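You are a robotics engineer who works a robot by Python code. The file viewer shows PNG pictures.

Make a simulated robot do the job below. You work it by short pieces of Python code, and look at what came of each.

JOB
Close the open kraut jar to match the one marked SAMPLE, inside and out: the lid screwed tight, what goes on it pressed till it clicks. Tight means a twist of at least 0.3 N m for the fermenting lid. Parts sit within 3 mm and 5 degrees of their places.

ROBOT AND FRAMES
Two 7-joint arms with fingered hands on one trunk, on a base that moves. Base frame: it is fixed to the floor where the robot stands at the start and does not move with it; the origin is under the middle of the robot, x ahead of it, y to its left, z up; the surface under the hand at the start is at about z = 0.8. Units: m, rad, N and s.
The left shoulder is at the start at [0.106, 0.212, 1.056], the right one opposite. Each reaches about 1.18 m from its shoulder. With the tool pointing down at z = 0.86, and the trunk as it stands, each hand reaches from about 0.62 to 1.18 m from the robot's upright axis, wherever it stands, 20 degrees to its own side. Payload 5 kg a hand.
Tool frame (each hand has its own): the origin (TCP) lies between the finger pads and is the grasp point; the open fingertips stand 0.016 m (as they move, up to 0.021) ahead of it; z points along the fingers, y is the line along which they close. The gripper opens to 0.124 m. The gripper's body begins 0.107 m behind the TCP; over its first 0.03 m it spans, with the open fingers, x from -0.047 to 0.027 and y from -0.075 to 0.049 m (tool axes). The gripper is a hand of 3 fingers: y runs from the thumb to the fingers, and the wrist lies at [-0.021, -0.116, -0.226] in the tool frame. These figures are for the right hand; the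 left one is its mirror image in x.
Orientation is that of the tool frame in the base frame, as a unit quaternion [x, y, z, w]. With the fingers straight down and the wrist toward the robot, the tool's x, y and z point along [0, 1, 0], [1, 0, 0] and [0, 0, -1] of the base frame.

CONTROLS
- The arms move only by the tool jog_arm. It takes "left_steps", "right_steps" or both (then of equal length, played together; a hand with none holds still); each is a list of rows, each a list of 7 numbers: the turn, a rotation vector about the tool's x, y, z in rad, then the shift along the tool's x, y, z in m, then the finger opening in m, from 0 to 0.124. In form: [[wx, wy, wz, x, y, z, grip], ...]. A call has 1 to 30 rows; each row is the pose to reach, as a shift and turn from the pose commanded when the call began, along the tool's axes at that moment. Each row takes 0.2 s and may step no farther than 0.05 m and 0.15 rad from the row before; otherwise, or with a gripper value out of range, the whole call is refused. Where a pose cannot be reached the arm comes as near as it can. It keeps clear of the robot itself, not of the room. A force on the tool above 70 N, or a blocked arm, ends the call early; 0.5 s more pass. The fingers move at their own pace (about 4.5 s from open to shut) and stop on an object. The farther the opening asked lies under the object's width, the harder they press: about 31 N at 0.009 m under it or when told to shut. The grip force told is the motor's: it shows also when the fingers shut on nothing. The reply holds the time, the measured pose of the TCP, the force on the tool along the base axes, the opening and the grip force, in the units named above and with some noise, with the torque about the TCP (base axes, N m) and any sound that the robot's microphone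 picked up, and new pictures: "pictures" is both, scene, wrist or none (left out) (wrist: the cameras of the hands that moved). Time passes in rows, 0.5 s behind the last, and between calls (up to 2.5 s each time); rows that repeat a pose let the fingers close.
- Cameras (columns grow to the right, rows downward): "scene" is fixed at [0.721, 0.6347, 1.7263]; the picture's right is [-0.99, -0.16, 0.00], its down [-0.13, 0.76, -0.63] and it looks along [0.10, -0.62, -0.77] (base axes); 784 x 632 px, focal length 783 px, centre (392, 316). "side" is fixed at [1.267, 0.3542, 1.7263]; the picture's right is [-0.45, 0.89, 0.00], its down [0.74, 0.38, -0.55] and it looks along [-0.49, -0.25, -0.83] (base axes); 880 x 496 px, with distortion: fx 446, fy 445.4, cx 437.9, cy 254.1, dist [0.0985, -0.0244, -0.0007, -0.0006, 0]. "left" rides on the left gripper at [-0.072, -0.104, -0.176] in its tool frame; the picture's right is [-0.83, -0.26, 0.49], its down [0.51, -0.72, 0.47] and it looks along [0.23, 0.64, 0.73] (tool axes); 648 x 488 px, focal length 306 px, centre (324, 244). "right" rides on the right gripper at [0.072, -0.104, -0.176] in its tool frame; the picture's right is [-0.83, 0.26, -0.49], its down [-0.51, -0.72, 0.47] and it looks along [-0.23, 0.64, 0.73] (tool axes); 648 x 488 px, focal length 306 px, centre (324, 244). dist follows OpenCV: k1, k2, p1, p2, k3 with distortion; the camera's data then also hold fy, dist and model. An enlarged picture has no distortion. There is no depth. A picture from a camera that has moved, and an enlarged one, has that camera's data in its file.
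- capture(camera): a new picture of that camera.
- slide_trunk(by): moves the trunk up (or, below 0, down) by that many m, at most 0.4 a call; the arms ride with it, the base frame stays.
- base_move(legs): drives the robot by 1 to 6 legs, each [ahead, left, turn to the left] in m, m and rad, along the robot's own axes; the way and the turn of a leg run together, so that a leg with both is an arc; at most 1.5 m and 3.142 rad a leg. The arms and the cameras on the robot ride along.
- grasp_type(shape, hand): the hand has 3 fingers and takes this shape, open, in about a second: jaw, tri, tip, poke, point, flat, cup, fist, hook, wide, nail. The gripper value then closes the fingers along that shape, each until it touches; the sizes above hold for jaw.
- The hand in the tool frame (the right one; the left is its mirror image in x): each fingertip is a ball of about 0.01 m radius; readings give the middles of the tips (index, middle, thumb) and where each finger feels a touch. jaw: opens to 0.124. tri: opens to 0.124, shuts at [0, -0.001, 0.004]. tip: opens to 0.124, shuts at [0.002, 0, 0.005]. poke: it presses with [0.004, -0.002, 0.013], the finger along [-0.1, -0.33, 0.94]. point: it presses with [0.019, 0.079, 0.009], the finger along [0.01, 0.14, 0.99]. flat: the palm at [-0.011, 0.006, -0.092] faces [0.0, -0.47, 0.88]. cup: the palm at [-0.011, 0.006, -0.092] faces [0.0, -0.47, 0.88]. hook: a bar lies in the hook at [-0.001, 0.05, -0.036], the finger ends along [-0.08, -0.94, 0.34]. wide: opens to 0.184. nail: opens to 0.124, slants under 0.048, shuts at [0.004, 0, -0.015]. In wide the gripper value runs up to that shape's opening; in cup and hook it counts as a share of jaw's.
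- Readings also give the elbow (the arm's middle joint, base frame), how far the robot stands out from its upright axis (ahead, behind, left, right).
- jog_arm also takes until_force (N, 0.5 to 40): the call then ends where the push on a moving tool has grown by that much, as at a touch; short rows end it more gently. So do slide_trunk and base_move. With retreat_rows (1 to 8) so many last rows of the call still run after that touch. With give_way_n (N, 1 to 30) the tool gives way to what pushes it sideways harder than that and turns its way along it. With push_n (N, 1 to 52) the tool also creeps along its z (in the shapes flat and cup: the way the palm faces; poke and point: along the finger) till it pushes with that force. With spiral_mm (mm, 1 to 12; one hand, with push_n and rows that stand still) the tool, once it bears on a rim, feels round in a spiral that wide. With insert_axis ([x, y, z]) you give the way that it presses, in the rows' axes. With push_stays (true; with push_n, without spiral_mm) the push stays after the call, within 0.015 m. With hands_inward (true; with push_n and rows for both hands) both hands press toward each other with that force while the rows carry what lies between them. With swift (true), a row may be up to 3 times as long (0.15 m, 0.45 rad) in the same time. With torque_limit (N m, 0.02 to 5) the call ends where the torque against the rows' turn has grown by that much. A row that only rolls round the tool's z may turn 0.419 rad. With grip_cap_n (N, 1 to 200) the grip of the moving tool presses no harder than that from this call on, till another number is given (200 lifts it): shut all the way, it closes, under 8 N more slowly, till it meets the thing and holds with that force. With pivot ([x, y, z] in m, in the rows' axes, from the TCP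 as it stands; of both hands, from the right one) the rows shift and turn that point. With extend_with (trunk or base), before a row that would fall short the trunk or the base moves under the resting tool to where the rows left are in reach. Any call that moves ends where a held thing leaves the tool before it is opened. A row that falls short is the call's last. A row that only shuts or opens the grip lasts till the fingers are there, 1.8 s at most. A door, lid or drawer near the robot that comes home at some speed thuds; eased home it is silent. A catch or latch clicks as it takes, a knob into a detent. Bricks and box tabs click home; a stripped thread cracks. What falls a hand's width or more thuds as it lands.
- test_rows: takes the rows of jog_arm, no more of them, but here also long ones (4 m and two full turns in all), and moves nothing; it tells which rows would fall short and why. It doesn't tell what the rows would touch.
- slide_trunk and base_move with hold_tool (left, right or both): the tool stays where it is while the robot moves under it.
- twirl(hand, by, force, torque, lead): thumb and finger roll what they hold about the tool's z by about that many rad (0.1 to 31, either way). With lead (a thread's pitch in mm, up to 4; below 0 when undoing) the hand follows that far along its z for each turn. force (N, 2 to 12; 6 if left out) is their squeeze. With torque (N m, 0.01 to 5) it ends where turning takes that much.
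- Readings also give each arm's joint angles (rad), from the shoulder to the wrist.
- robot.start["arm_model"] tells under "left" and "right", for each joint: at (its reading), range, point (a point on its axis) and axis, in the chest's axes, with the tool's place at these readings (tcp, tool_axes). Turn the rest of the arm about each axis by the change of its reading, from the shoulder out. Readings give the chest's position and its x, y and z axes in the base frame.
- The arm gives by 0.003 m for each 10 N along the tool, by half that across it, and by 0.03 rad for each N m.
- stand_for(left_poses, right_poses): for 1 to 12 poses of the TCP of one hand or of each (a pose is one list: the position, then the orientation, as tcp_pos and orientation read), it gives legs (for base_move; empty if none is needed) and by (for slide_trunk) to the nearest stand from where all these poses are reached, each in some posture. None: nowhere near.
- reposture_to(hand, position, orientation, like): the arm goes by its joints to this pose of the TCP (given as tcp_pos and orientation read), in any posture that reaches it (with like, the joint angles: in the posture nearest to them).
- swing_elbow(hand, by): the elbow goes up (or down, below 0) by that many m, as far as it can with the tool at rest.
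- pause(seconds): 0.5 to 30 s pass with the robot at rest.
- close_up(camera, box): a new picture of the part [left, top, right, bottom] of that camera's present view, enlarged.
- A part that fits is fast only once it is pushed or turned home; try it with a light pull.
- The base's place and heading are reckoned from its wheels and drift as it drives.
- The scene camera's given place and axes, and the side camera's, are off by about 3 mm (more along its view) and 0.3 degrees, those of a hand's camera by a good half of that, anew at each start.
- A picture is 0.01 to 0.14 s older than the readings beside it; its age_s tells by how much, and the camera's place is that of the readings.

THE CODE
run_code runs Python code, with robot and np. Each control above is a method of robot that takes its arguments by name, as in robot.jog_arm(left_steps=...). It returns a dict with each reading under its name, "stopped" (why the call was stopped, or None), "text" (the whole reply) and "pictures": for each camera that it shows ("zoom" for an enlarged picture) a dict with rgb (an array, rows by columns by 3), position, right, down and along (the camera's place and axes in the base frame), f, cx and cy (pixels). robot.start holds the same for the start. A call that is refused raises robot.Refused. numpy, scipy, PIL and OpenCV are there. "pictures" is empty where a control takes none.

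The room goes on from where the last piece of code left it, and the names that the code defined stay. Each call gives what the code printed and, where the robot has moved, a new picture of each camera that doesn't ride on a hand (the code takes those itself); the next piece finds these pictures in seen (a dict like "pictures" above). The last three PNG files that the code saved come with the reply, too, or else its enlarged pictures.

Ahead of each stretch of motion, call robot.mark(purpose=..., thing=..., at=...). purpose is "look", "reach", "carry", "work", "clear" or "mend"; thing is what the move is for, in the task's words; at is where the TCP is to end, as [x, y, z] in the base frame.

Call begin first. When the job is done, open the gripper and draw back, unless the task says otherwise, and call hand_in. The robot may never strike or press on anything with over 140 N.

Request:
begin()

```text
The code runs in /workdir/runs/start0.
time_s: 0.0
left_tcp_pos: [0.5398, 0.4353, 1.1474]
left_orientation: [0.707, 0.707, 0.001, 0.0]
left_wrist_force: [0.4, -0.1, -0.2]
left_torque: [0.01, -0.02, -0.01]
left_gripper_width: 0.1237
left_grasp_force: 0.1
left_shape: jaw
left_fingertips: [[-0.0088, 0.0706, 0.0037], [0.0157, 0.0709, 0.0049], [-0.0001, -0.0725, 0.0026]]
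left_joint angles: [0.941, 1.733, 0.414, 2.126, 1.724, -1.532, 0.614]
left_elbow: [0.112, 0.6841, 1.1527]
right_tcp_pos: [0.6321, -0.1819, 1.1708]
right_orientation: [0.708, 0.706, 0.0, 0.0]
right_wrist_force: [-0.4, 0.5, 0.3]
right_torque: [-0.02, 0.02, -0.04]
right_gripper_width: 0.124
right_grasp_force: 0.0
right_shape: jaw
right_fingertips: [[0.0094, 0.0702, 0.0038], [-0.0163, 0.072, 0.0051], [0.0, -0.0717, 0.0024]]
right_joint angles: [2.337, 0.815, -0.845, 2.066, 1.384, -2.011, 1.079]
right_elbow: [0.4503, -0.5381, 1.1171]
trunk travel left (down, up): [-0.245, 0.319]
robot x, y, heading: [-0.005, -0.0032, -0.0]
stands out: [0.728, 0.301, 0.769, 0.634]
chest position: [0.0902, 0.0001, 1.0683]
chest axes: [[0.7917, 0.0, -0.6109], [0.0, 1.0, 0.0], [0.6109, 0.0, 0.7917]]
at 0 s; pictures: scene, side
```

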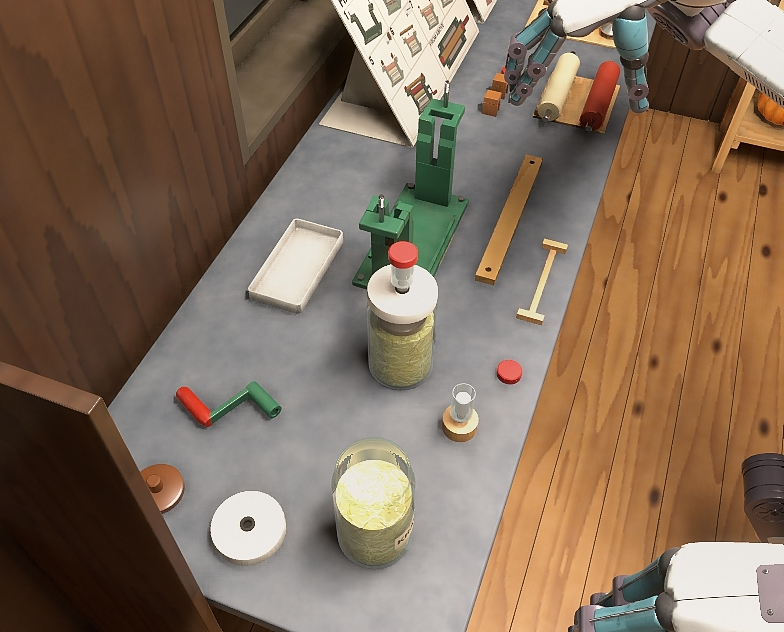

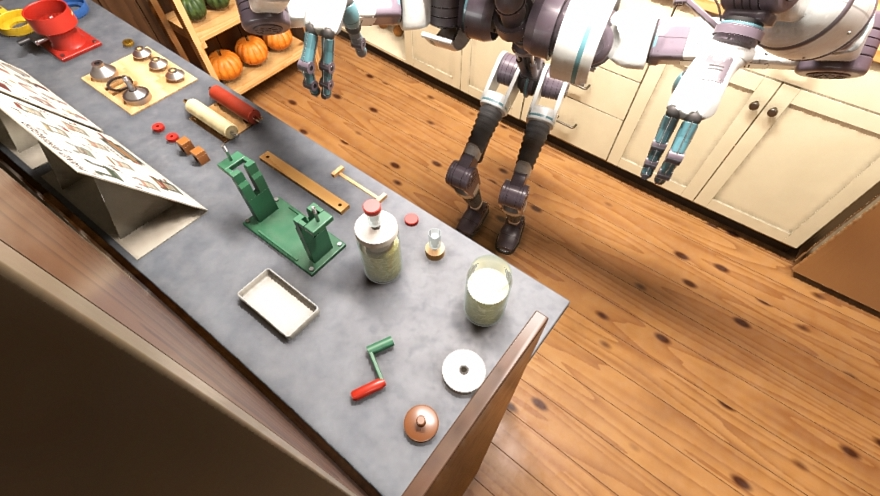

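```python
from PIL import Image
print(robot.start.keys())
print(robot.start['arm_model'])
def sv(p,name):
    Image.fromarray(np.asarray(p['rgb']).astype(np.uint8)).save(name)
def cu(cam,box,name):
    r=robot.close_up(camera=cam,box=box)
    p=r['pictures']['zoom']; sv(p,name); return p
z1=cu('scene',[330,220,480,400],'a.png')
z2=cu('scene',[300,420,460,580],'b.png')
z3=cu('scene',[420,340,540,460],'c.png')
print({k:(v if k!='rgb' else v.shape) for k,v in z1.items()})
```

```text
dict_keys(['stopped', 'text', 'time_s', 'left_tcp_pos', 'left_orientation', 'left_wrist_force', 'left_torque', 'left_gripper_width', 'left_grasp_force', 'left_shape', 'left_fingertips', 'left_joint angles', 'left_elbow', 'right_tcp_pos', 'right_orientation', 'right_wrist_force', 'right_torque', 'right_gripper_width', 'right_grasp_force', 'right_shape', 'right_fingertips', 'right_joint angles', 'right_elbow', 'trunk travel left (down, up)', 'robot x, y, heading', 'stands out', 'chest position', 'chest axes', 'pictures', 'arm_model'])
{'left': {'at': [0.94143, 1.73241, 0.41347, 2.12651, 1.72439, -1.5317, 0.61453], 'range': [[-1.15192, 2.96706], [-0.40143, 2.56563], [-2.56563, 2.56563], [0.03491, 2.51327], [-2.86234, 2.86234], [-2.00713, 2.00713], [-3.00197, 3.00197]], 'point': [[0.02, 0.1279, 0.0], [0.02, 0.2117, 0.0], [0.0013, 0.3534, 0.0136], [-0.0344, 0.6816, 0.0803], [0.0017, 0.6291, 0.2114], [0.078, 0.4563, 0.4448], [0.131, 0.4563, 0.4303]], 'axis': [[0.0, -1.0, 0.0], [0.5886, 0.0, 0.8084], [0.13, -0.987, -0.0947], [0.9672, 0.1473, -0.2071], [-0.2541, 0.5756, -0.7773], [-0.1525, -0.8174, -0.5554], [-0.9643, -0.0001, 0.2649]], 'slides': [False, False, False, False, False, False, False], 'tcp': [0.3074, 0.4349, 0.337], 'tool_axes': [[-0.0002, 1.0, -0.0006], [0.7919, 0.0006, 0.6107], [0.6107,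 -0.0003, -0.7919]]}, 'right': {'at': [2.33769, 0.81472, -0.84422, 2.06717, 1.38387, -2.0101, 1.07861], 'range': [[-1.15192, 2.96706], [-0.40143, 2.56563], [-2.56563, 2.56563], [0.03491, 2.51327], [-2.86234, 2.86234], [-2.00713, 2.00713], [-3.00197, 3.00197]], 'point': [[0.02, -0.128, 0.0], [0.02, -0.2117, 0.0], [0.0909, -0.3162, 0.0683], [0.2538, -0.5414, 0.2585], [0.2264, -0.4429, 0.3624], [0.1374, -0.2035, 0.5203], [0.1904, -0.2035, 0.5057]], 'axis': [[0.0, -1.0, 0.0], [0.6939, 0.0, -0.7201], [0.494, -0.7275, 0.476], [-0.8667, -0.4558, 0.2028], [-0.2963, 0.7973, 0.5258], [0.2333, -0.4734, 0.8494], [0.9642, -0.0003, -0.265]], 'slides': [False, False, False, False, False, False, False], 'tcp': [0.3668, -0.1822, 0.4124], 'tool_axes': [[0.0005, 1.0, 0.0008], [0.7919, -0.0009, 0.6106], [0.6106, 0.0003, -0.7919]]}}
{'position': array([0.721 , 0.6347, 1.7263]), 'right': array([-0.9867, -0.1626,  0.    ]), 'down': array([-0.1259,  0.7638, -0.633 ]), 'along': array([ 0.1029, -0.6246, -0.7741]), 'f': 2747.8, 'cx': 346.4, 'cy': 337.1, 'age_s': 0.025, 'rgb': (632, 784, 3)}
at 0 s; pictures: a.png, b.png, c.png
```

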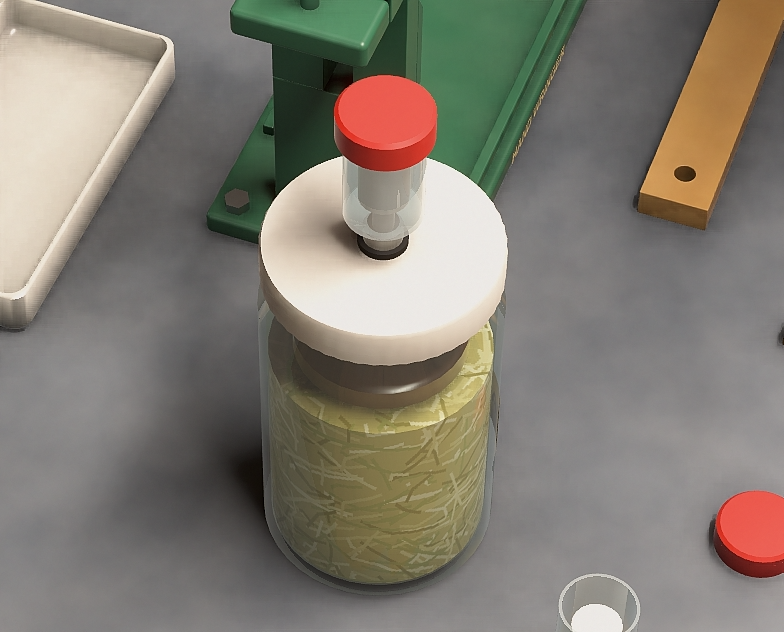

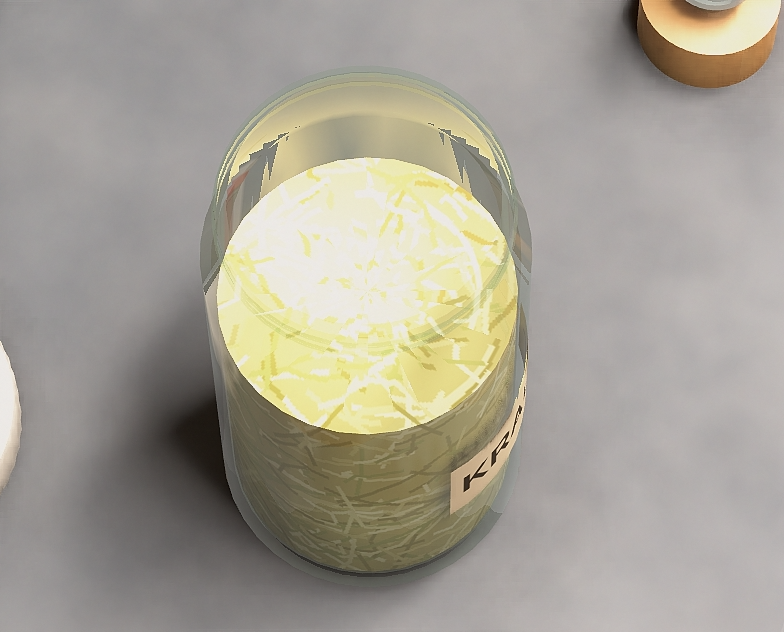

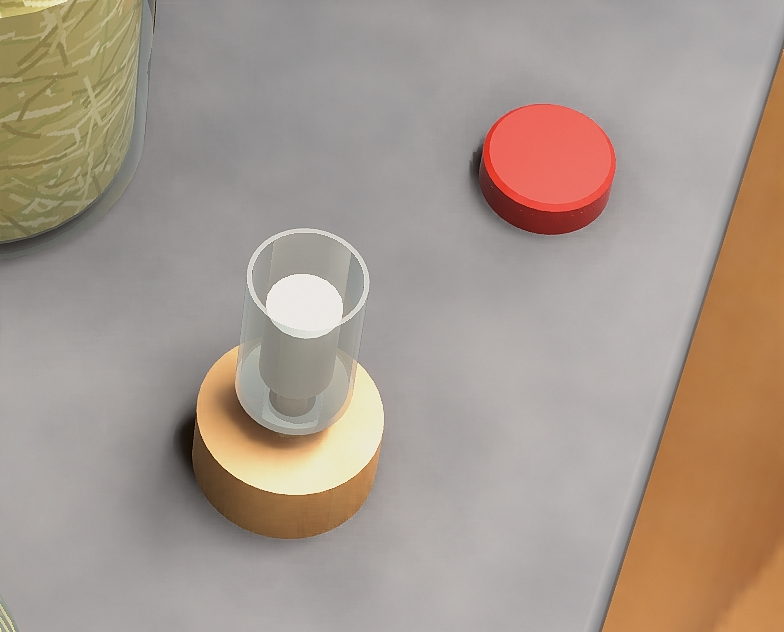

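```python
z4=cu('scene',[120,440,300,585],'a.png')
z5=cu('side',[330,185,460,295],'b.png')
z6=cu('side',[385,335,515,455],'c.png')
print({k:(v if k!='rgb' else v.shape) for k,v in z5.items()})
print({k:(v if k!='rgb' else v.shape) for k,v in robot.start['pictures']['side'].items()})
```

```text
{'position': array([1.267 , 0.3542, 1.7263]), 'right': array([-0.4522,  0.8919,  0.    ]), 'down': array([ 0.7434,  0.3769, -0.5525]), 'along': array([-0.4928, -0.2498, -0.8335]), 'f': 2018.3, 'cx': 632.4, 'cy': 312.0, 'age_s': 0.048, 'rgb': (497, 880, 3)}
{'position': array([1.267 , 0.3542, 1.7263]), 'right': array([-0.4522,  0.8919,  0.    ]), 'down': array([ 0.7434,  0.3769, -0.5525]), 'along': array([-0.4928, -0.2498, -0.8335]), 'f': 446.0, 'cx': 437.9, 'cy': 254.1, 'fy': 445.4, 'dist': array([ 0.0985, -0.0244, -0.0007, -0.0006,  0.    ]), 'model': 'radial', 'age_s': 0.048, 'rgb': (496, 880, 3)}
at 0 s; pictures: a.png, b.png, c.png
```

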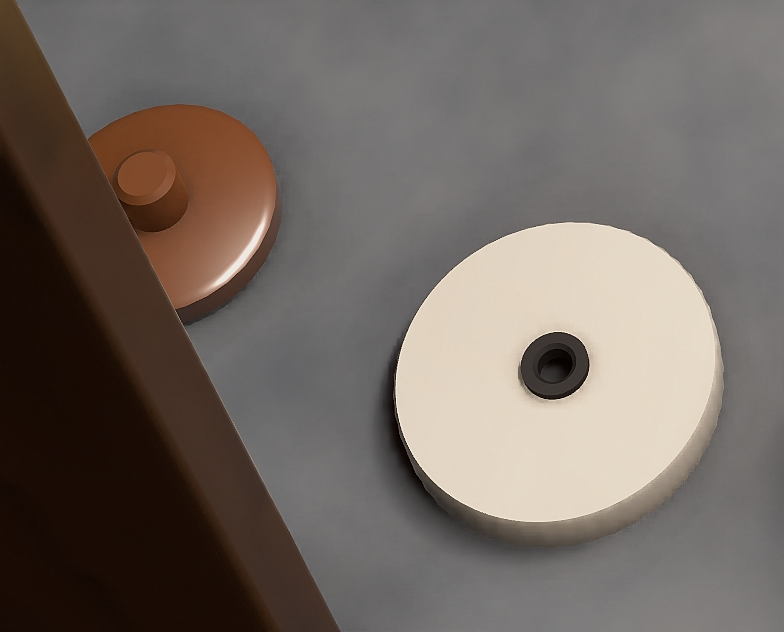

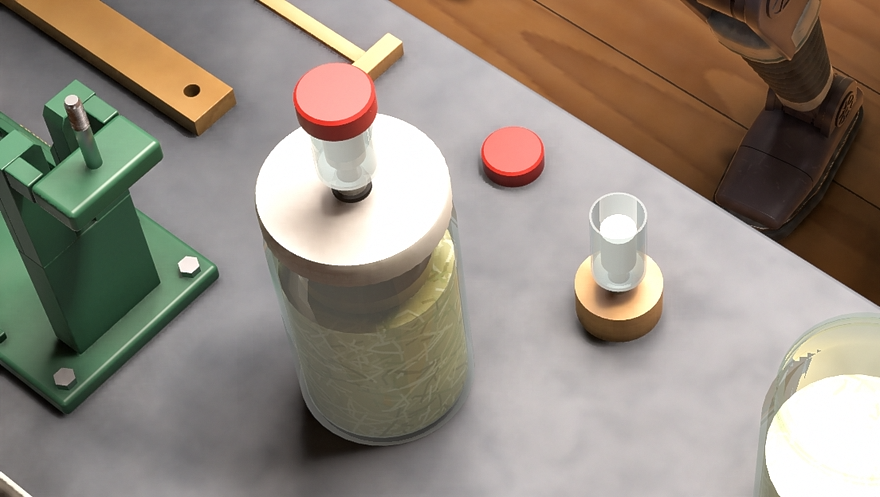

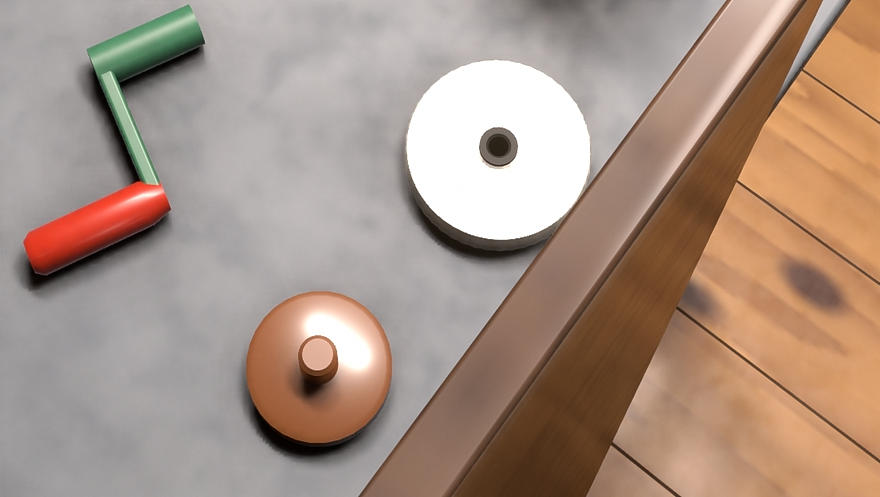

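```python
z7=cu('side',[415,220,560,335],'a.png')
pl=robot.capture(camera='left')['pictures']['left']; sv(pl,'b.png')
pr=robot.capture(camera='right')['pictures']['right']; sv(pr,'c.png')
print({k:(v if k!='rgb' else v.shape) for k,v in pl.items()})
print({k:(v if k!='rgb' else v.shape) for k,v in pr.items()})
```

```text
{'position': array([0.4352, 0.362 , 1.3241]), 'right': array([-0.2603, -0.8308, -0.492 ]), 'down': array([-0.7218,  0.5059, -0.4723]), 'along': array([ 0.6413,  0.2322, -0.7313]), 'f': 306.5, 'cx': 324.0, 'cy': 244.0, 'age_s': 0.032, 'rgb': (488, 648, 3)}
{'position': array([ 0.5295, -0.1093,  1.3478]), 'right': array([ 0.2619, -0.8305,  0.4916]), 'down': array([-0.7216, -0.5068, -0.4716]), 'along': array([ 0.6408, -0.2312, -0.7321]), 'f': 306.5, 'cx': 324.0, 'cy': 244.0, 'age_s': 0.024, 'rgb': (488, 648, 3)}
at 0 s; pictures: a.png, b.png, c.png
```

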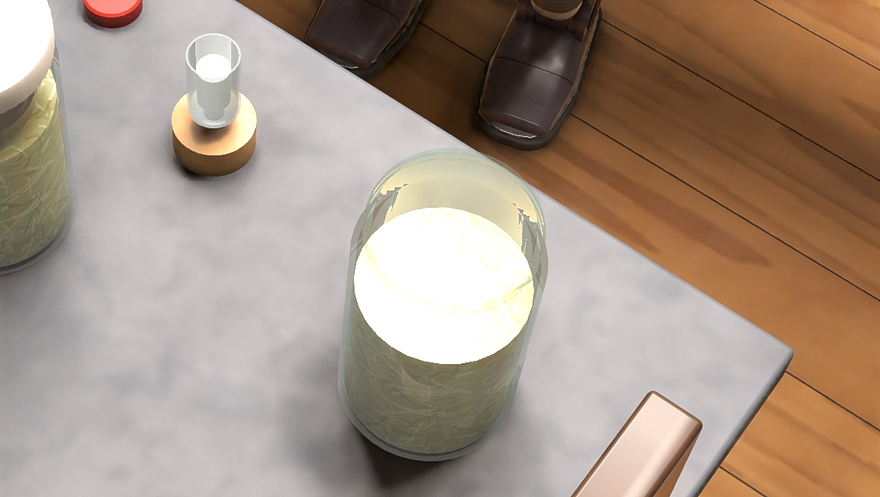

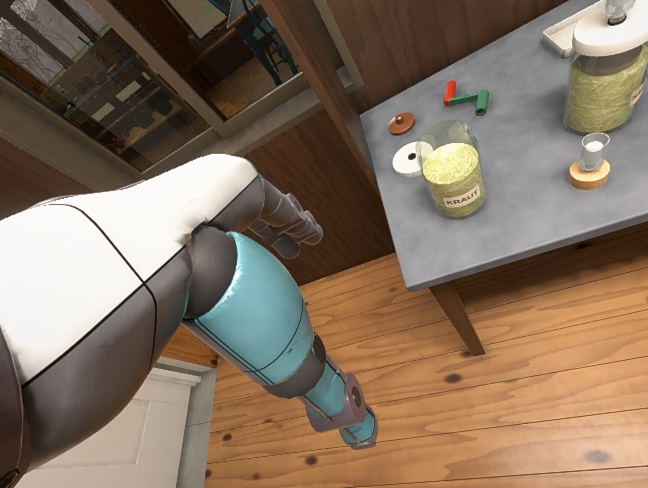

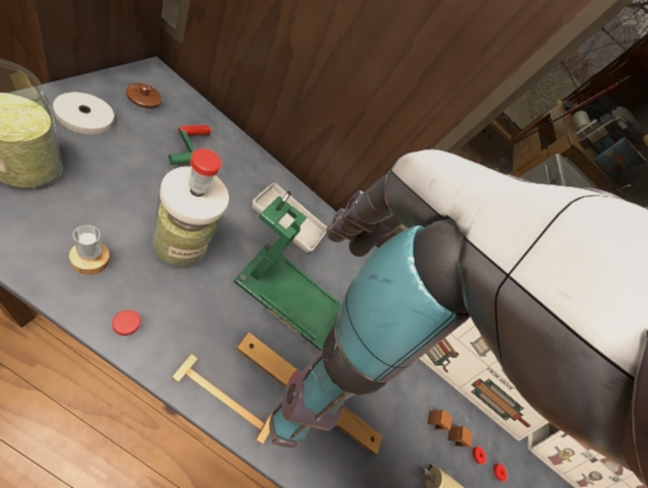

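```python
z8=cu('right',[115,140,275,275],'a.png')
z9=cu('left',[520,0,648,200],'b.png')
z10=cu('left',[350,80,530,230],'c.png')
```

```text
at 0 s; pictures: a.png, b.png, c.png
```

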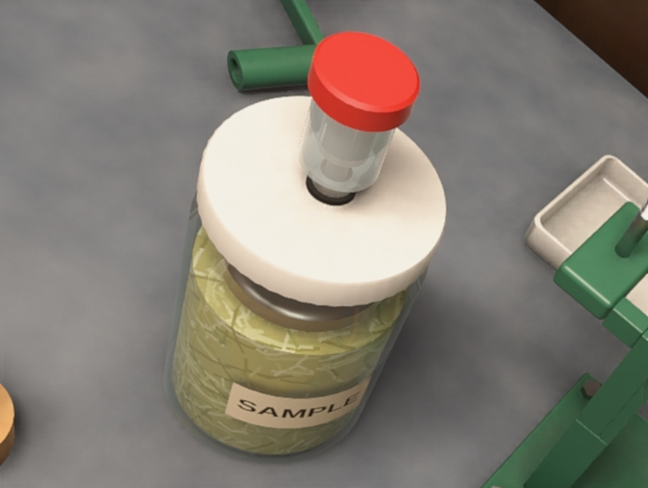

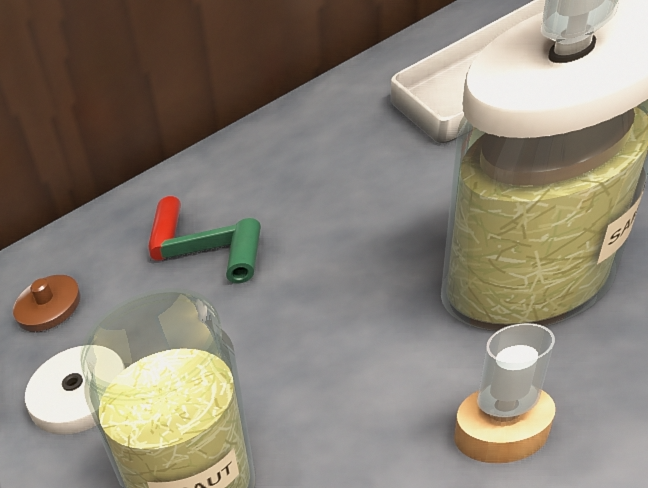

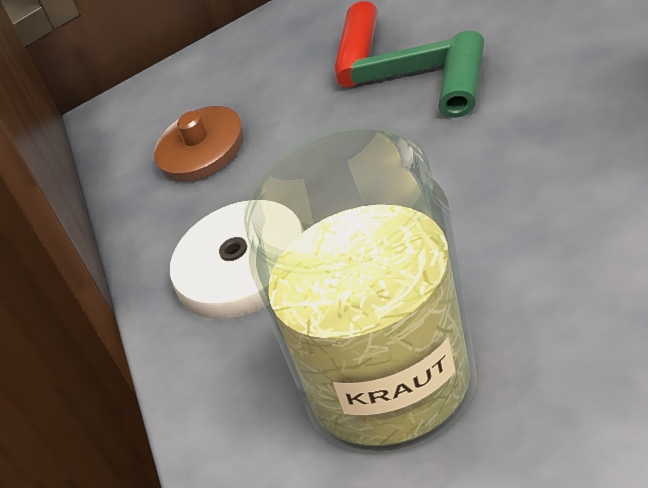

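```python
np.set_printoptions(precision=4,suppress=True,linewidth=150)
import cv2
from scipy.spatial.transform import Rotation as Rot
from scipy.optimize import least_squares
def ray(p,u,v):
    if 'dist' in p:
        K=np.array([[p['f'],0,p['cx']],[0,p['fy'],p['cy']],[0,0,1]])
        x,y=cv2.undistortPoints(np.array([[[u,v]]],float),K,np.array(p['dist']))[0,0]
    else:
        x=(u-p['cx'])/p['f']; y=(v-p['cy'])/p['f']
    d=np.array(p['right'])*x+np.array(p['down'])*y+np.array(p['along'])
    return np.array(p['position']),d/np.linalg.norm(d)
def proj(p,X):
    X=np.atleast_2d(X)-np.array(p['position'])
    x=X@p['right'];y=X@p['down'];z=X@p['along']
    x=x/z;y=y/z
    if 'dist' in p:
        k1,k2,p1,p2,k3=p['dist'];r2=x*x+y*y;c=1+k1*r2+k2*r2*r2
        x,y=x*c+2*p1*x*y+p2*(r2+2*x*x), y*c+p1*(r2+2*y*y)+2*p2*x*y
    return np.stack([p['cx']+p['f']*x,p['cy']+p.get('fy',p['f'])*y],1)
def tri(*obs):
    A=np.zeros((3,3));b=np.zeros(3)
    rs=[ray(*o) for o in obs]
    for o,d in rs:
        M=np.eye(3)-np.outer(d,d);A+=M;b+=M@o
    X=np.linalg.solve(A,b)
    return X,[round(1000*np.linalg.norm(np.cross(X-o,d)),1) for o,d in rs]
def onz(p,u,v,z):
    o,d=ray(p,u,v);return o+d*(z-o[2])/d[2]
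print('knob',tri((z4,144,175),(z6,317,353),(z10,189.5,119)), tri((z4,144,175),(z6,317,353)))
print('grom',tri((z4,555,363),(z6,498.5,145.5),(z10,233,247.5)),tri((z4,555,363),(z6,498.5,145.5)))
print('cap',tri((z3,549,155),(z5,513,149.5),(pr,126,321)),tri((z3,549,155),(z5,513,149.5)))
print('air',tri((z3,308,279),(z5,618.5,214.5),(z9,520,343),(pr,86.5,235)),tri((z3,308,279),(z5,618.5,214.5)))
print('scap',tri((z1,386,111),(z5,335,93),(z8,366,70)),tri((z1,386,111),(z5,335,93)))
S=robot.start['pictures']['scene'];D=robot.start['pictures']['side']
print('table corner',tri((z7,793,350),(pl,407,289)))
print('partition top corner',tri((z7,653,391),(S,101,398)),tri((z7,702,424),(S,88,414)))
for uv in [(569,301),(413,494),(385,195),(200,68)]: print(uv,onz(D,*uv,0.8))
for uv in [(467,630),(628,112),(107,405),(205,595),(340,90)]: print(uv,onz(S,*uv,0.8))
```

```text
knob (array([1.0923, 0.2277, 0.8343]), [np.float64(0.9), np.float64(1.5), np.float64(0.7)]) (array([1.0923, 0.2284, 0.8358]), [np.float64(1.0), np.float64(1.0)])
grom (array([0.9629, 0.2591, 0.8216]), [np.float64(1.1), np.float64(1.4), np.float64(0.4)]) (array([0.9631, 0.2595, 0.8227]), [np.float64(1.2), np.float64(1.2)])
cap (array([ 0.6611, -0.0288,  0.8178]), [np.float64(0.4), np.float64(0.4), np.float64(0.3)]) (array([ 0.6606, -0.0297,  0.8166]), [np.float64(0.0), np.float64(0.0)])
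air (array([0.7205, 0.0691, 0.8874]), [np.float64(0.5), np.float64(0.0), np.float64(1.5), np.float64(1.2)]) (array([0.7207, 0.0692, 0.888 ]), [np.float64(0.2), np.float64(0.2)])
scap (array([ 0.8164, -0.0209,  1.04  ]), [np.float64(1.3), np.float64(0.8), np.float64(0.9)]) (array([ 0.8156, -0.022 ,  1.0381]), [np.float64(0.6), np.float64(0.6)])
table corner (array([0.697 , 0.4077, 0.7981]), [np.float64(0.2), np.float64(0.2)])
partition top corner (array([0.9916, 0.3499, 1.2292]), [np.float64(1.5), np.float64(1.5)]) (array([0.9953, 0.3655, 1.2298]), [np.float64(1.8), np.float64(1.8)])
(569, 301) [0.6985 0.4057 0.8   ]
(413, 494) [1.2032 0.2717 0.8   ]
(385, 195) [ 0.6121 -0.1392  0.8   ]
(200, 68) [ 0.4193 -0.9474  0.8   ]
(467, 630) [0.683 0.334 0.8  ]
(628, 112) [ 0.4749 -0.6925  0.8   ]
(107, 405) [1.2114 0.1108 0.8   ]
(205, 595) [0.9932 0.3443 0.8   ]
(340, 90) [ 1.0419 -0.6724  0.8   ]
at 0 s; pictures: none, as the robot has not moved
```

```python
def circ(c,r,n=360):
    t=np.linspace(0,2*np.pi,n,endpoint=False)
    return np.array(c)+np.stack([r*np.cos(t),r*np.sin(t),0*t],1)
def fitc(obs,x0,fix={}):
    # obs: list of (pic,[(u,v)..]); params x,y,z,r
    idx=[i for i in range(4) if i not in fix]
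    def full(q):
        x=np.array(x0,float); x[idx]=q
        for k,v in fix.items(): x[k]=v
        return x
    def res(q):
        x=full(q);out=[]
        for p,pts in obs:
            for u,v in pts:
                P=onz(p,u,v,x[2]);out.append(np.hypot(*(P[:2]-x[:2]))-x[3])
        return np.array(out)*1000
    s=least_squares(res,np.array(x0,float)[idx])
    return full(s.x),round(float(np.sqrt(np.mean(s.fun**2))),2)
def ov(p,cs,name,pts=[]):
    im=np.ascontiguousarray(np.asarray(p['rgb']).astype(np.uint8)).copy()
    cols=[(255,0,255),(0,255,255),(0,0,255),(0,200,0),(255,0,0),(255,128,0)]
    for i,c in enumerate(cs):
        uv=proj(p,circ(c[:3],c[3],120))
        for a in uv: cv2.circle(im,(int(round(a[0])),int(round(a[1]))),1,cols[i%6],-1)
    for X in pts:
        a=proj(p,X)[0]; cv2.drawMarker(im,(int(round(a[0])),int(round(a[1]))),(255,0,0),cv2.MARKER_CROSS,12,1)
    Image.fromarray(im).save(name)
kr=fitc([(z2,[(217,295),(367,157),(517,290),(370,433),(262,393),(480,388),(255,203),(470,195)]),(z7,[(355,280),(440,208),(533,290),(447,364),(380,338),(510,340)]),(z10,[(268,293),(385,205),(448,248),(330,338),(410,310)])],[0.79,0.26,0.92,0.045]);print('kraut top',kr)
rim=fitc([(z2,[(367,66),(213,205),(520,210),(260,105),(470,102)]),(z7,[(450,148),(546,225),(385,175),(520,175)]),(z10,[(365,129),(244,222),(290,152),(415,145)])],[0.79,0.26,0.96,0.045]);print('rim',rim)
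lid=fitc([(z4,[(395,390),(575,222),(716,350),(540,522),(440,280),(670,460),(430,480),(680,265)]),(z6,[(406,148),(495,60),(590,148),(500,241),(433,85),(433,212)]),(z10,[(170,270),(215,303),(260,200)])],[0.96,0.26,0.82,0.045]);print('lid top',lid)
sl=fitc([(z1,[(261,240),(506,243),(383,335),(300,310),(470,308),(300,180),(470,182)]),(z5,[(256,192),(451,187),(355,266),(285,135),(420,132),(285,245)]),(z8,[(201,165),(446,210),(340,284),(280,97),(240,242)])],[0.816,-0.02,0.97,0.045]);print('sample lid top',sl)
w=fitc([(z4,[(180,104),(276,190),(185,307),(245,270),(110,124)]),(z6,[(247,368),(319,291),(391,366),(319,443)]),(z10,[(154,157),(215,106),(241,127),(185,174)])],[1.09,0.228,0.815,0.035]);print('weight',w)
kn=fitc([(z4,[(114,180),(150,149),(176,175),(140,205)]),(z6,[(298,355),(318,335),(337,355),(318,375)])],[1.09,0.228,0.835,0.01]);print('knob',kn)
cp=fitc([(z3,[(482,157),(547,103),(616,160),(550,212)]),(z5,[(482,152),(513,126),(544,150),(513,176)])],[0.66,-0.03,0.815,0.018]);print('cap',cp)
ai=fitc([(z3,[(247,278),(307,228),(370,281),(309,331)]),(z5,[(589,215),(618,192),(648,214),(619,238)]),(z9,[(487,349),(528,323),(554,337)])],[0.72,0.07,0.888,0.015]);print('airlock rim',ai)
st=fitc([(z3,[(196,410),(384,420),(292,494),(225,472),(360,470)]),(z5,[(575,286),(663,285),(619,321)]),(z9,[(456,420),(555,408),(495,442)])],[0.72,0.07,0.83,0.025]);print('stand top',st)
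sc=fitc([(z1,[(334,112),(386,74),(438,113),(386,150)]),(z5,[(293,95),(335,62),(377,93),(335,125)]),(z8,[(312,62),(355,32),(420,83),(375,113)])],[0.816,-0.02,1.04,0.018]);print('s cap',sc)
jb=fitc([(z2,[(370,590),(280,560),(460,560)]),(z7,[(425,461),(360,432),(480,440)]),(z10,[(380,452),(450,432),(320,425)])],[0.79,0.26,0.8,0.05]);print('jar bottom',jb)
ov(z2,[kr[0],rim[0],jb[0]],'a.png');ov(z7,[kr[0],rim[0],jb[0]],'b.png');ov(z10,[kr[0],rim[0],jb[0],lid[0],w[0]],'c.png')
```

```text
kraut top (array([0.8076, 0.2381, 0.9106, 0.0432]), 0.75)
rim (array([0.8067, 0.2384, 0.9641, 0.0422]), 1.0)
lid top (array([0.9633, 0.2591, 0.8188, 0.0449]), 0.87)
sample lid top (array([ 0.8164, -0.021 ,  0.9715,  0.0448]), 1.07)
weight (array([1.0929, 0.2282, 0.8141, 0.0341]), 0.9)
knob (array([1.0926, 0.2285, 0.8345, 0.0089]), 0.98)
cap (array([ 0.6606, -0.0298,  0.8154,  0.018 ]), 0.19)
airlock rim (array([0.7202, 0.0686, 0.8866, 0.0149]), 0.44)
stand top (array([0.7208, 0.0687, 0.8246, 0.0239]), 0.6)
s cap (array([ 0.8166, -0.0211,  1.0394,  0.0182]), 0.81)
jar bottom (array([0.8073, 0.2367, 0.8022, 0.0451]), 0.83)
at 0 s; pictures: a.png, b.png, c.png
```

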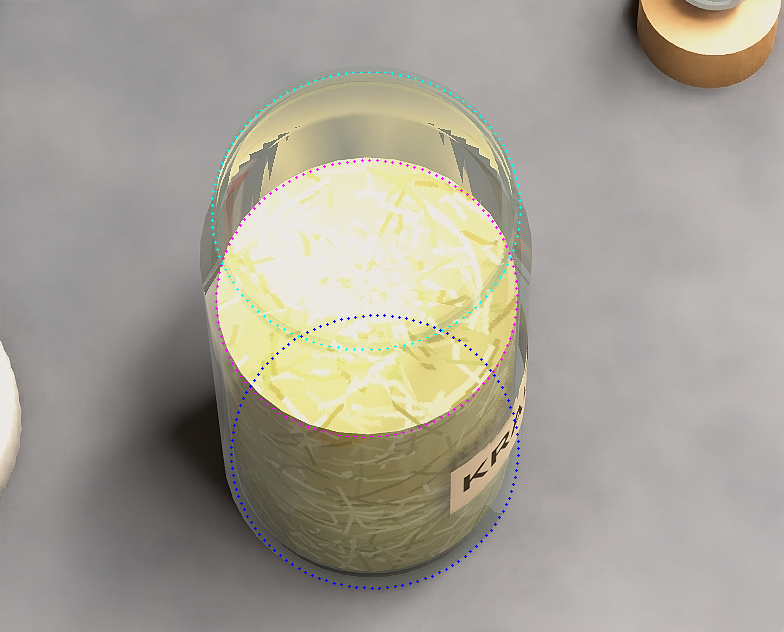

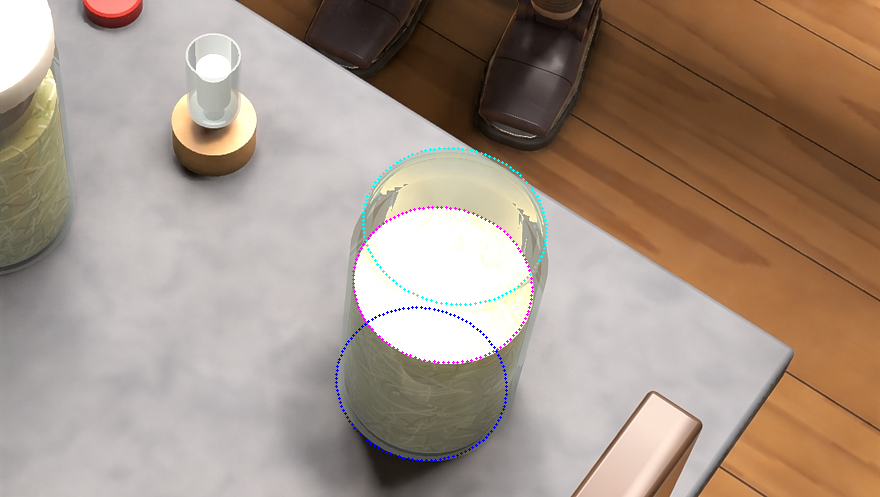

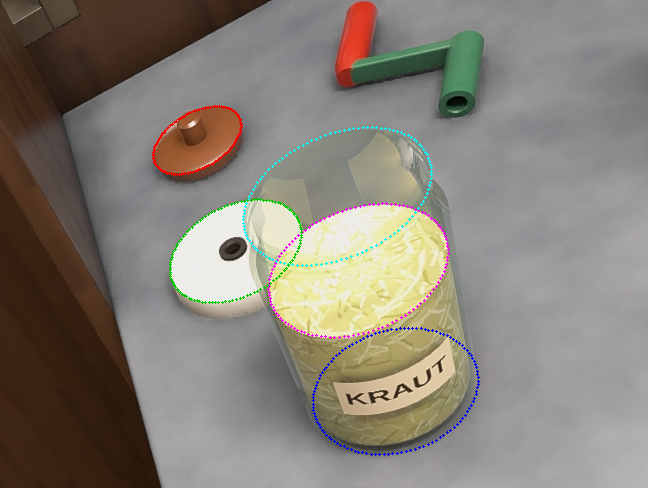

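```python
h1=cu('side',[600,0,880,190],'a.png')
h2=cu('side',[220,0,420,110],'b.png')
h3=cu('scene',[490,0,784,150],'c.png')
st0=robot.start
def pose(r,h): return np.array(r[h+'_tcp_pos']),Rot.from_quat(r[h+'_orientation']).as_matrix()
pL,RL=pose(st0,'left');pR,RR=pose(st0,'right')
ptsL=[pL,pL+RL@[0.021,-0.116,-0.226],pL+RL@[-0.072,-0.104,-0.176],pL+RL@[0,0,-0.107]]+[pL+RL@t for t in st0['left_fingertips']]
ptsR=[pR,pR+RR@[-0.021,-0.116,-0.226],pR+RR@[0.072,-0.104,-0.176],pR+RR@[0,0,-0.107]]+[pR+RR@t for t in st0['right_fingertips']]
ov(h1,[],'a.png',ptsL);ov(h2,[],'b.png',ptsR);ov(h3,[],'c.png',ptsR)
```

```text
at 0 s; pictures: a.png, b.png, c.png
```

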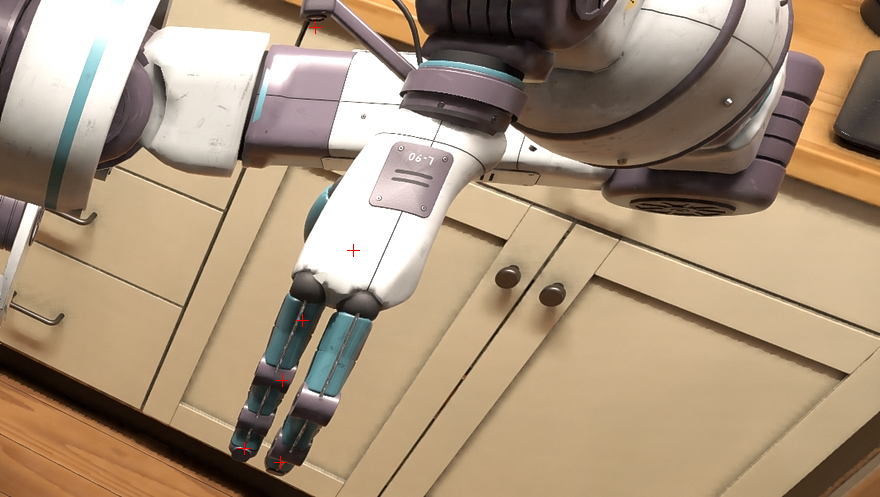

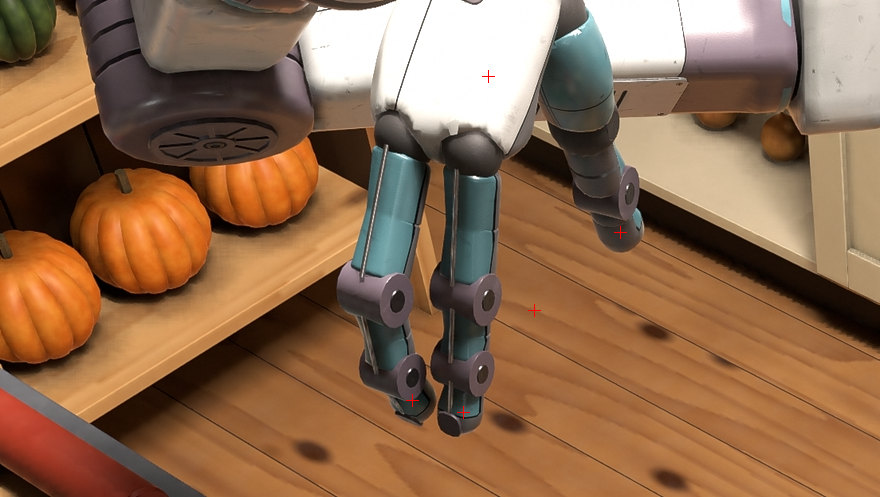

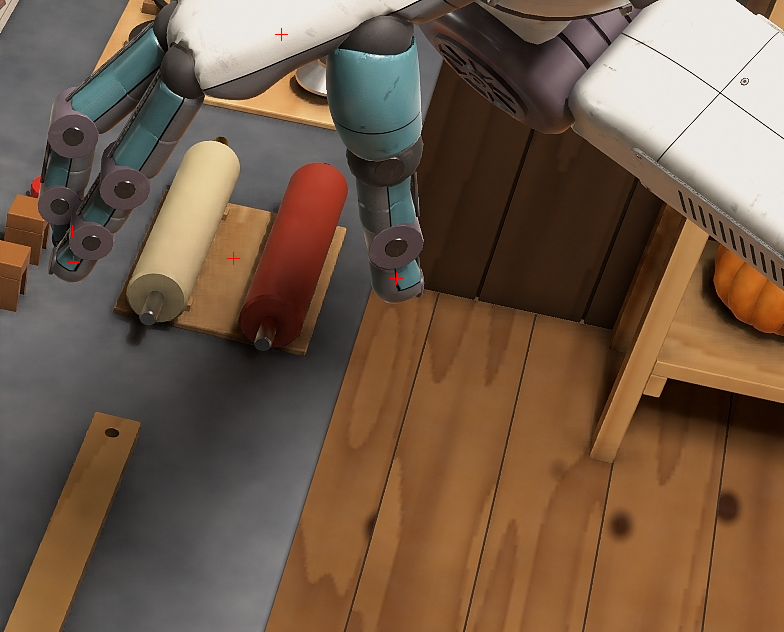

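```python
AM=st0['arm_model']
def fk(h,q,st=None):
    st=st or st0
    m=AM[h];R=np.eye(3);t=np.zeros(3);P=[];A=[]
    for i in range(7):
        p=np.array(m['point'][i]);a=np.array(m['axis'][i]);a=a/np.linalg.norm(a)
        P.append(R@p+t);A.append(R@a)
        Ri=Rot.from_rotvec(a*(q[i]-m['at'][i])).as_matrix()
        t=t+R@(p-Ri@p);R=R@Ri
    C=np.array(st['chest axes']).T;c=np.array(st['chest position'])
    tcp=C@(R@m['tcp']+t)+c;Rt=C@R@np.array(m['tool_axes']).T
    return tcp,Rt,np.array(P)@C.T+c,np.array(A)@C.T
for h in ('left','right'):
    t,R_,P,A=fk(h,st0[h+'_joint angles']);print(h,t,'\n',R_,'\n',P,'\n',A)
def seg(P):
    return [P[3]+(P[5]-P[3])*s for s in np.linspace(0,1,6)]+[P[6]]+[P[1]+(P[3]-P[1])*s for s in np.linspace(0,1,6)]
PL=fk('left',st0['left_joint angles'])[2];PR=fk('right',st0['right_joint angles'])[2]
ov(D,[],'a.png',seg(PL)+seg(PR));ov(S,[],'b.png',seg(PL)+seg(PR))
print(proj(D,seg(PL)),proj(S,seg(PR)),proj(S,seg(PL)))
```

```text
left [0.5395 0.4353 1.1476] 
 [[-0.0009  1.     -0.0001]
 [ 1.      0.0009  0.0007]
 [ 0.0006 -0.0001 -1.    ]] 
 [[0.106  0.128  1.0561]
 [0.106  0.2118 1.0561]
 [0.0995 0.3535 1.0784]
 [0.112  0.6816 1.1532]
 [0.2207 0.6292 1.2349]
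 [0.4237 0.4564 1.3731]
 [0.4568 0.4565 1.3292]] 
 [[ 0.     -1.      0.    ]
 [ 0.96    0.      0.28  ]
 [ 0.0452 -0.9869 -0.155 ]
 [ 0.6393  0.1478 -0.7547]
 [-0.6762  0.5754 -0.4601]
 [-0.4594 -0.8176 -0.3472]
 [-0.6017 -0.0011  0.7987]]
right [ 0.6329 -0.1826  1.1701] 
 [[ 0.0027  1.     -0.0027]
 [ 1.     -0.0028  0.0001]
 [ 0.0001 -0.0027 -1.    ]] 
 [[ 0.106  -0.1279  1.0561]
 [ 0.106  -0.2116  1.0561]
 [ 0.2039 -0.3161  1.0668]
 [ 0.449  -0.5414  1.1176]
 [ 0.4911 -0.4429  1.2166]
 [ 0.5177 -0.2036  1.3959]
 [ 0.5506 -0.2037  1.3519]] 
 [[ 0.     -1.      0.    ]
 [ 0.1088  0.     -0.9941]
 [ 0.6818 -0.7277  0.0746]
 [-0.5615 -0.4553  0.6909]
 [ 0.0886  0.7971  0.5973]
 [ 0.7041 -0.4742  0.5285]
 [ 0.5996 -0.0016 -0.8003]]
[[839.763   47.4152]
 [828.3822  37.5385]
 [815.5677  26.3605]
 [801.0289  13.5992]
 [784.3893  -1.1177]
 [765.1506 -18.293 ]
 [743.0725  24.4184]
 [594.6523  38.9376]
 [635.1424  40.6725]
 [679.283   42.3447]
 [727.6608  43.9812]
 [780.9285  45.6376]
 [839.763   47.4152]] [[ 697.394    -2.1347]
 [ 703.2559  -16.0551]
 [ 710.0913  -32.2873]
 [ 718.1647  -51.4594]
 [ 727.8459  -74.4495]
 [ 739.6684 -102.5245]
 [ 691.3401  -59.5401]
 [ 983.9553  200.907 ]
 [ 917.9639  154.149 ]
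 [ 856.7869  110.8024]
 [ 799.9161   70.5069]
 [ 746.9123   32.9512]
 [ 697.394    -2.1347]] [[1712.295  1373.7713]
 [1589.9813 1216.5009]
 [1468.0169 1059.6795]
 [1346.4003  903.3054]
 [1225.1301  747.3766]
 [1104.2046  591.8912]
 [ 970.9975  612.8306]
 [1126.6133  510.2814]
 [1190.3729  604.2843]
 [1270.5272  722.4585]
 [1374.3326  875.5021]
 [1514.0686 1081.5196]
 [1712.295  1373.7713]]
at 0 s; pictures: a.png, b.png
```

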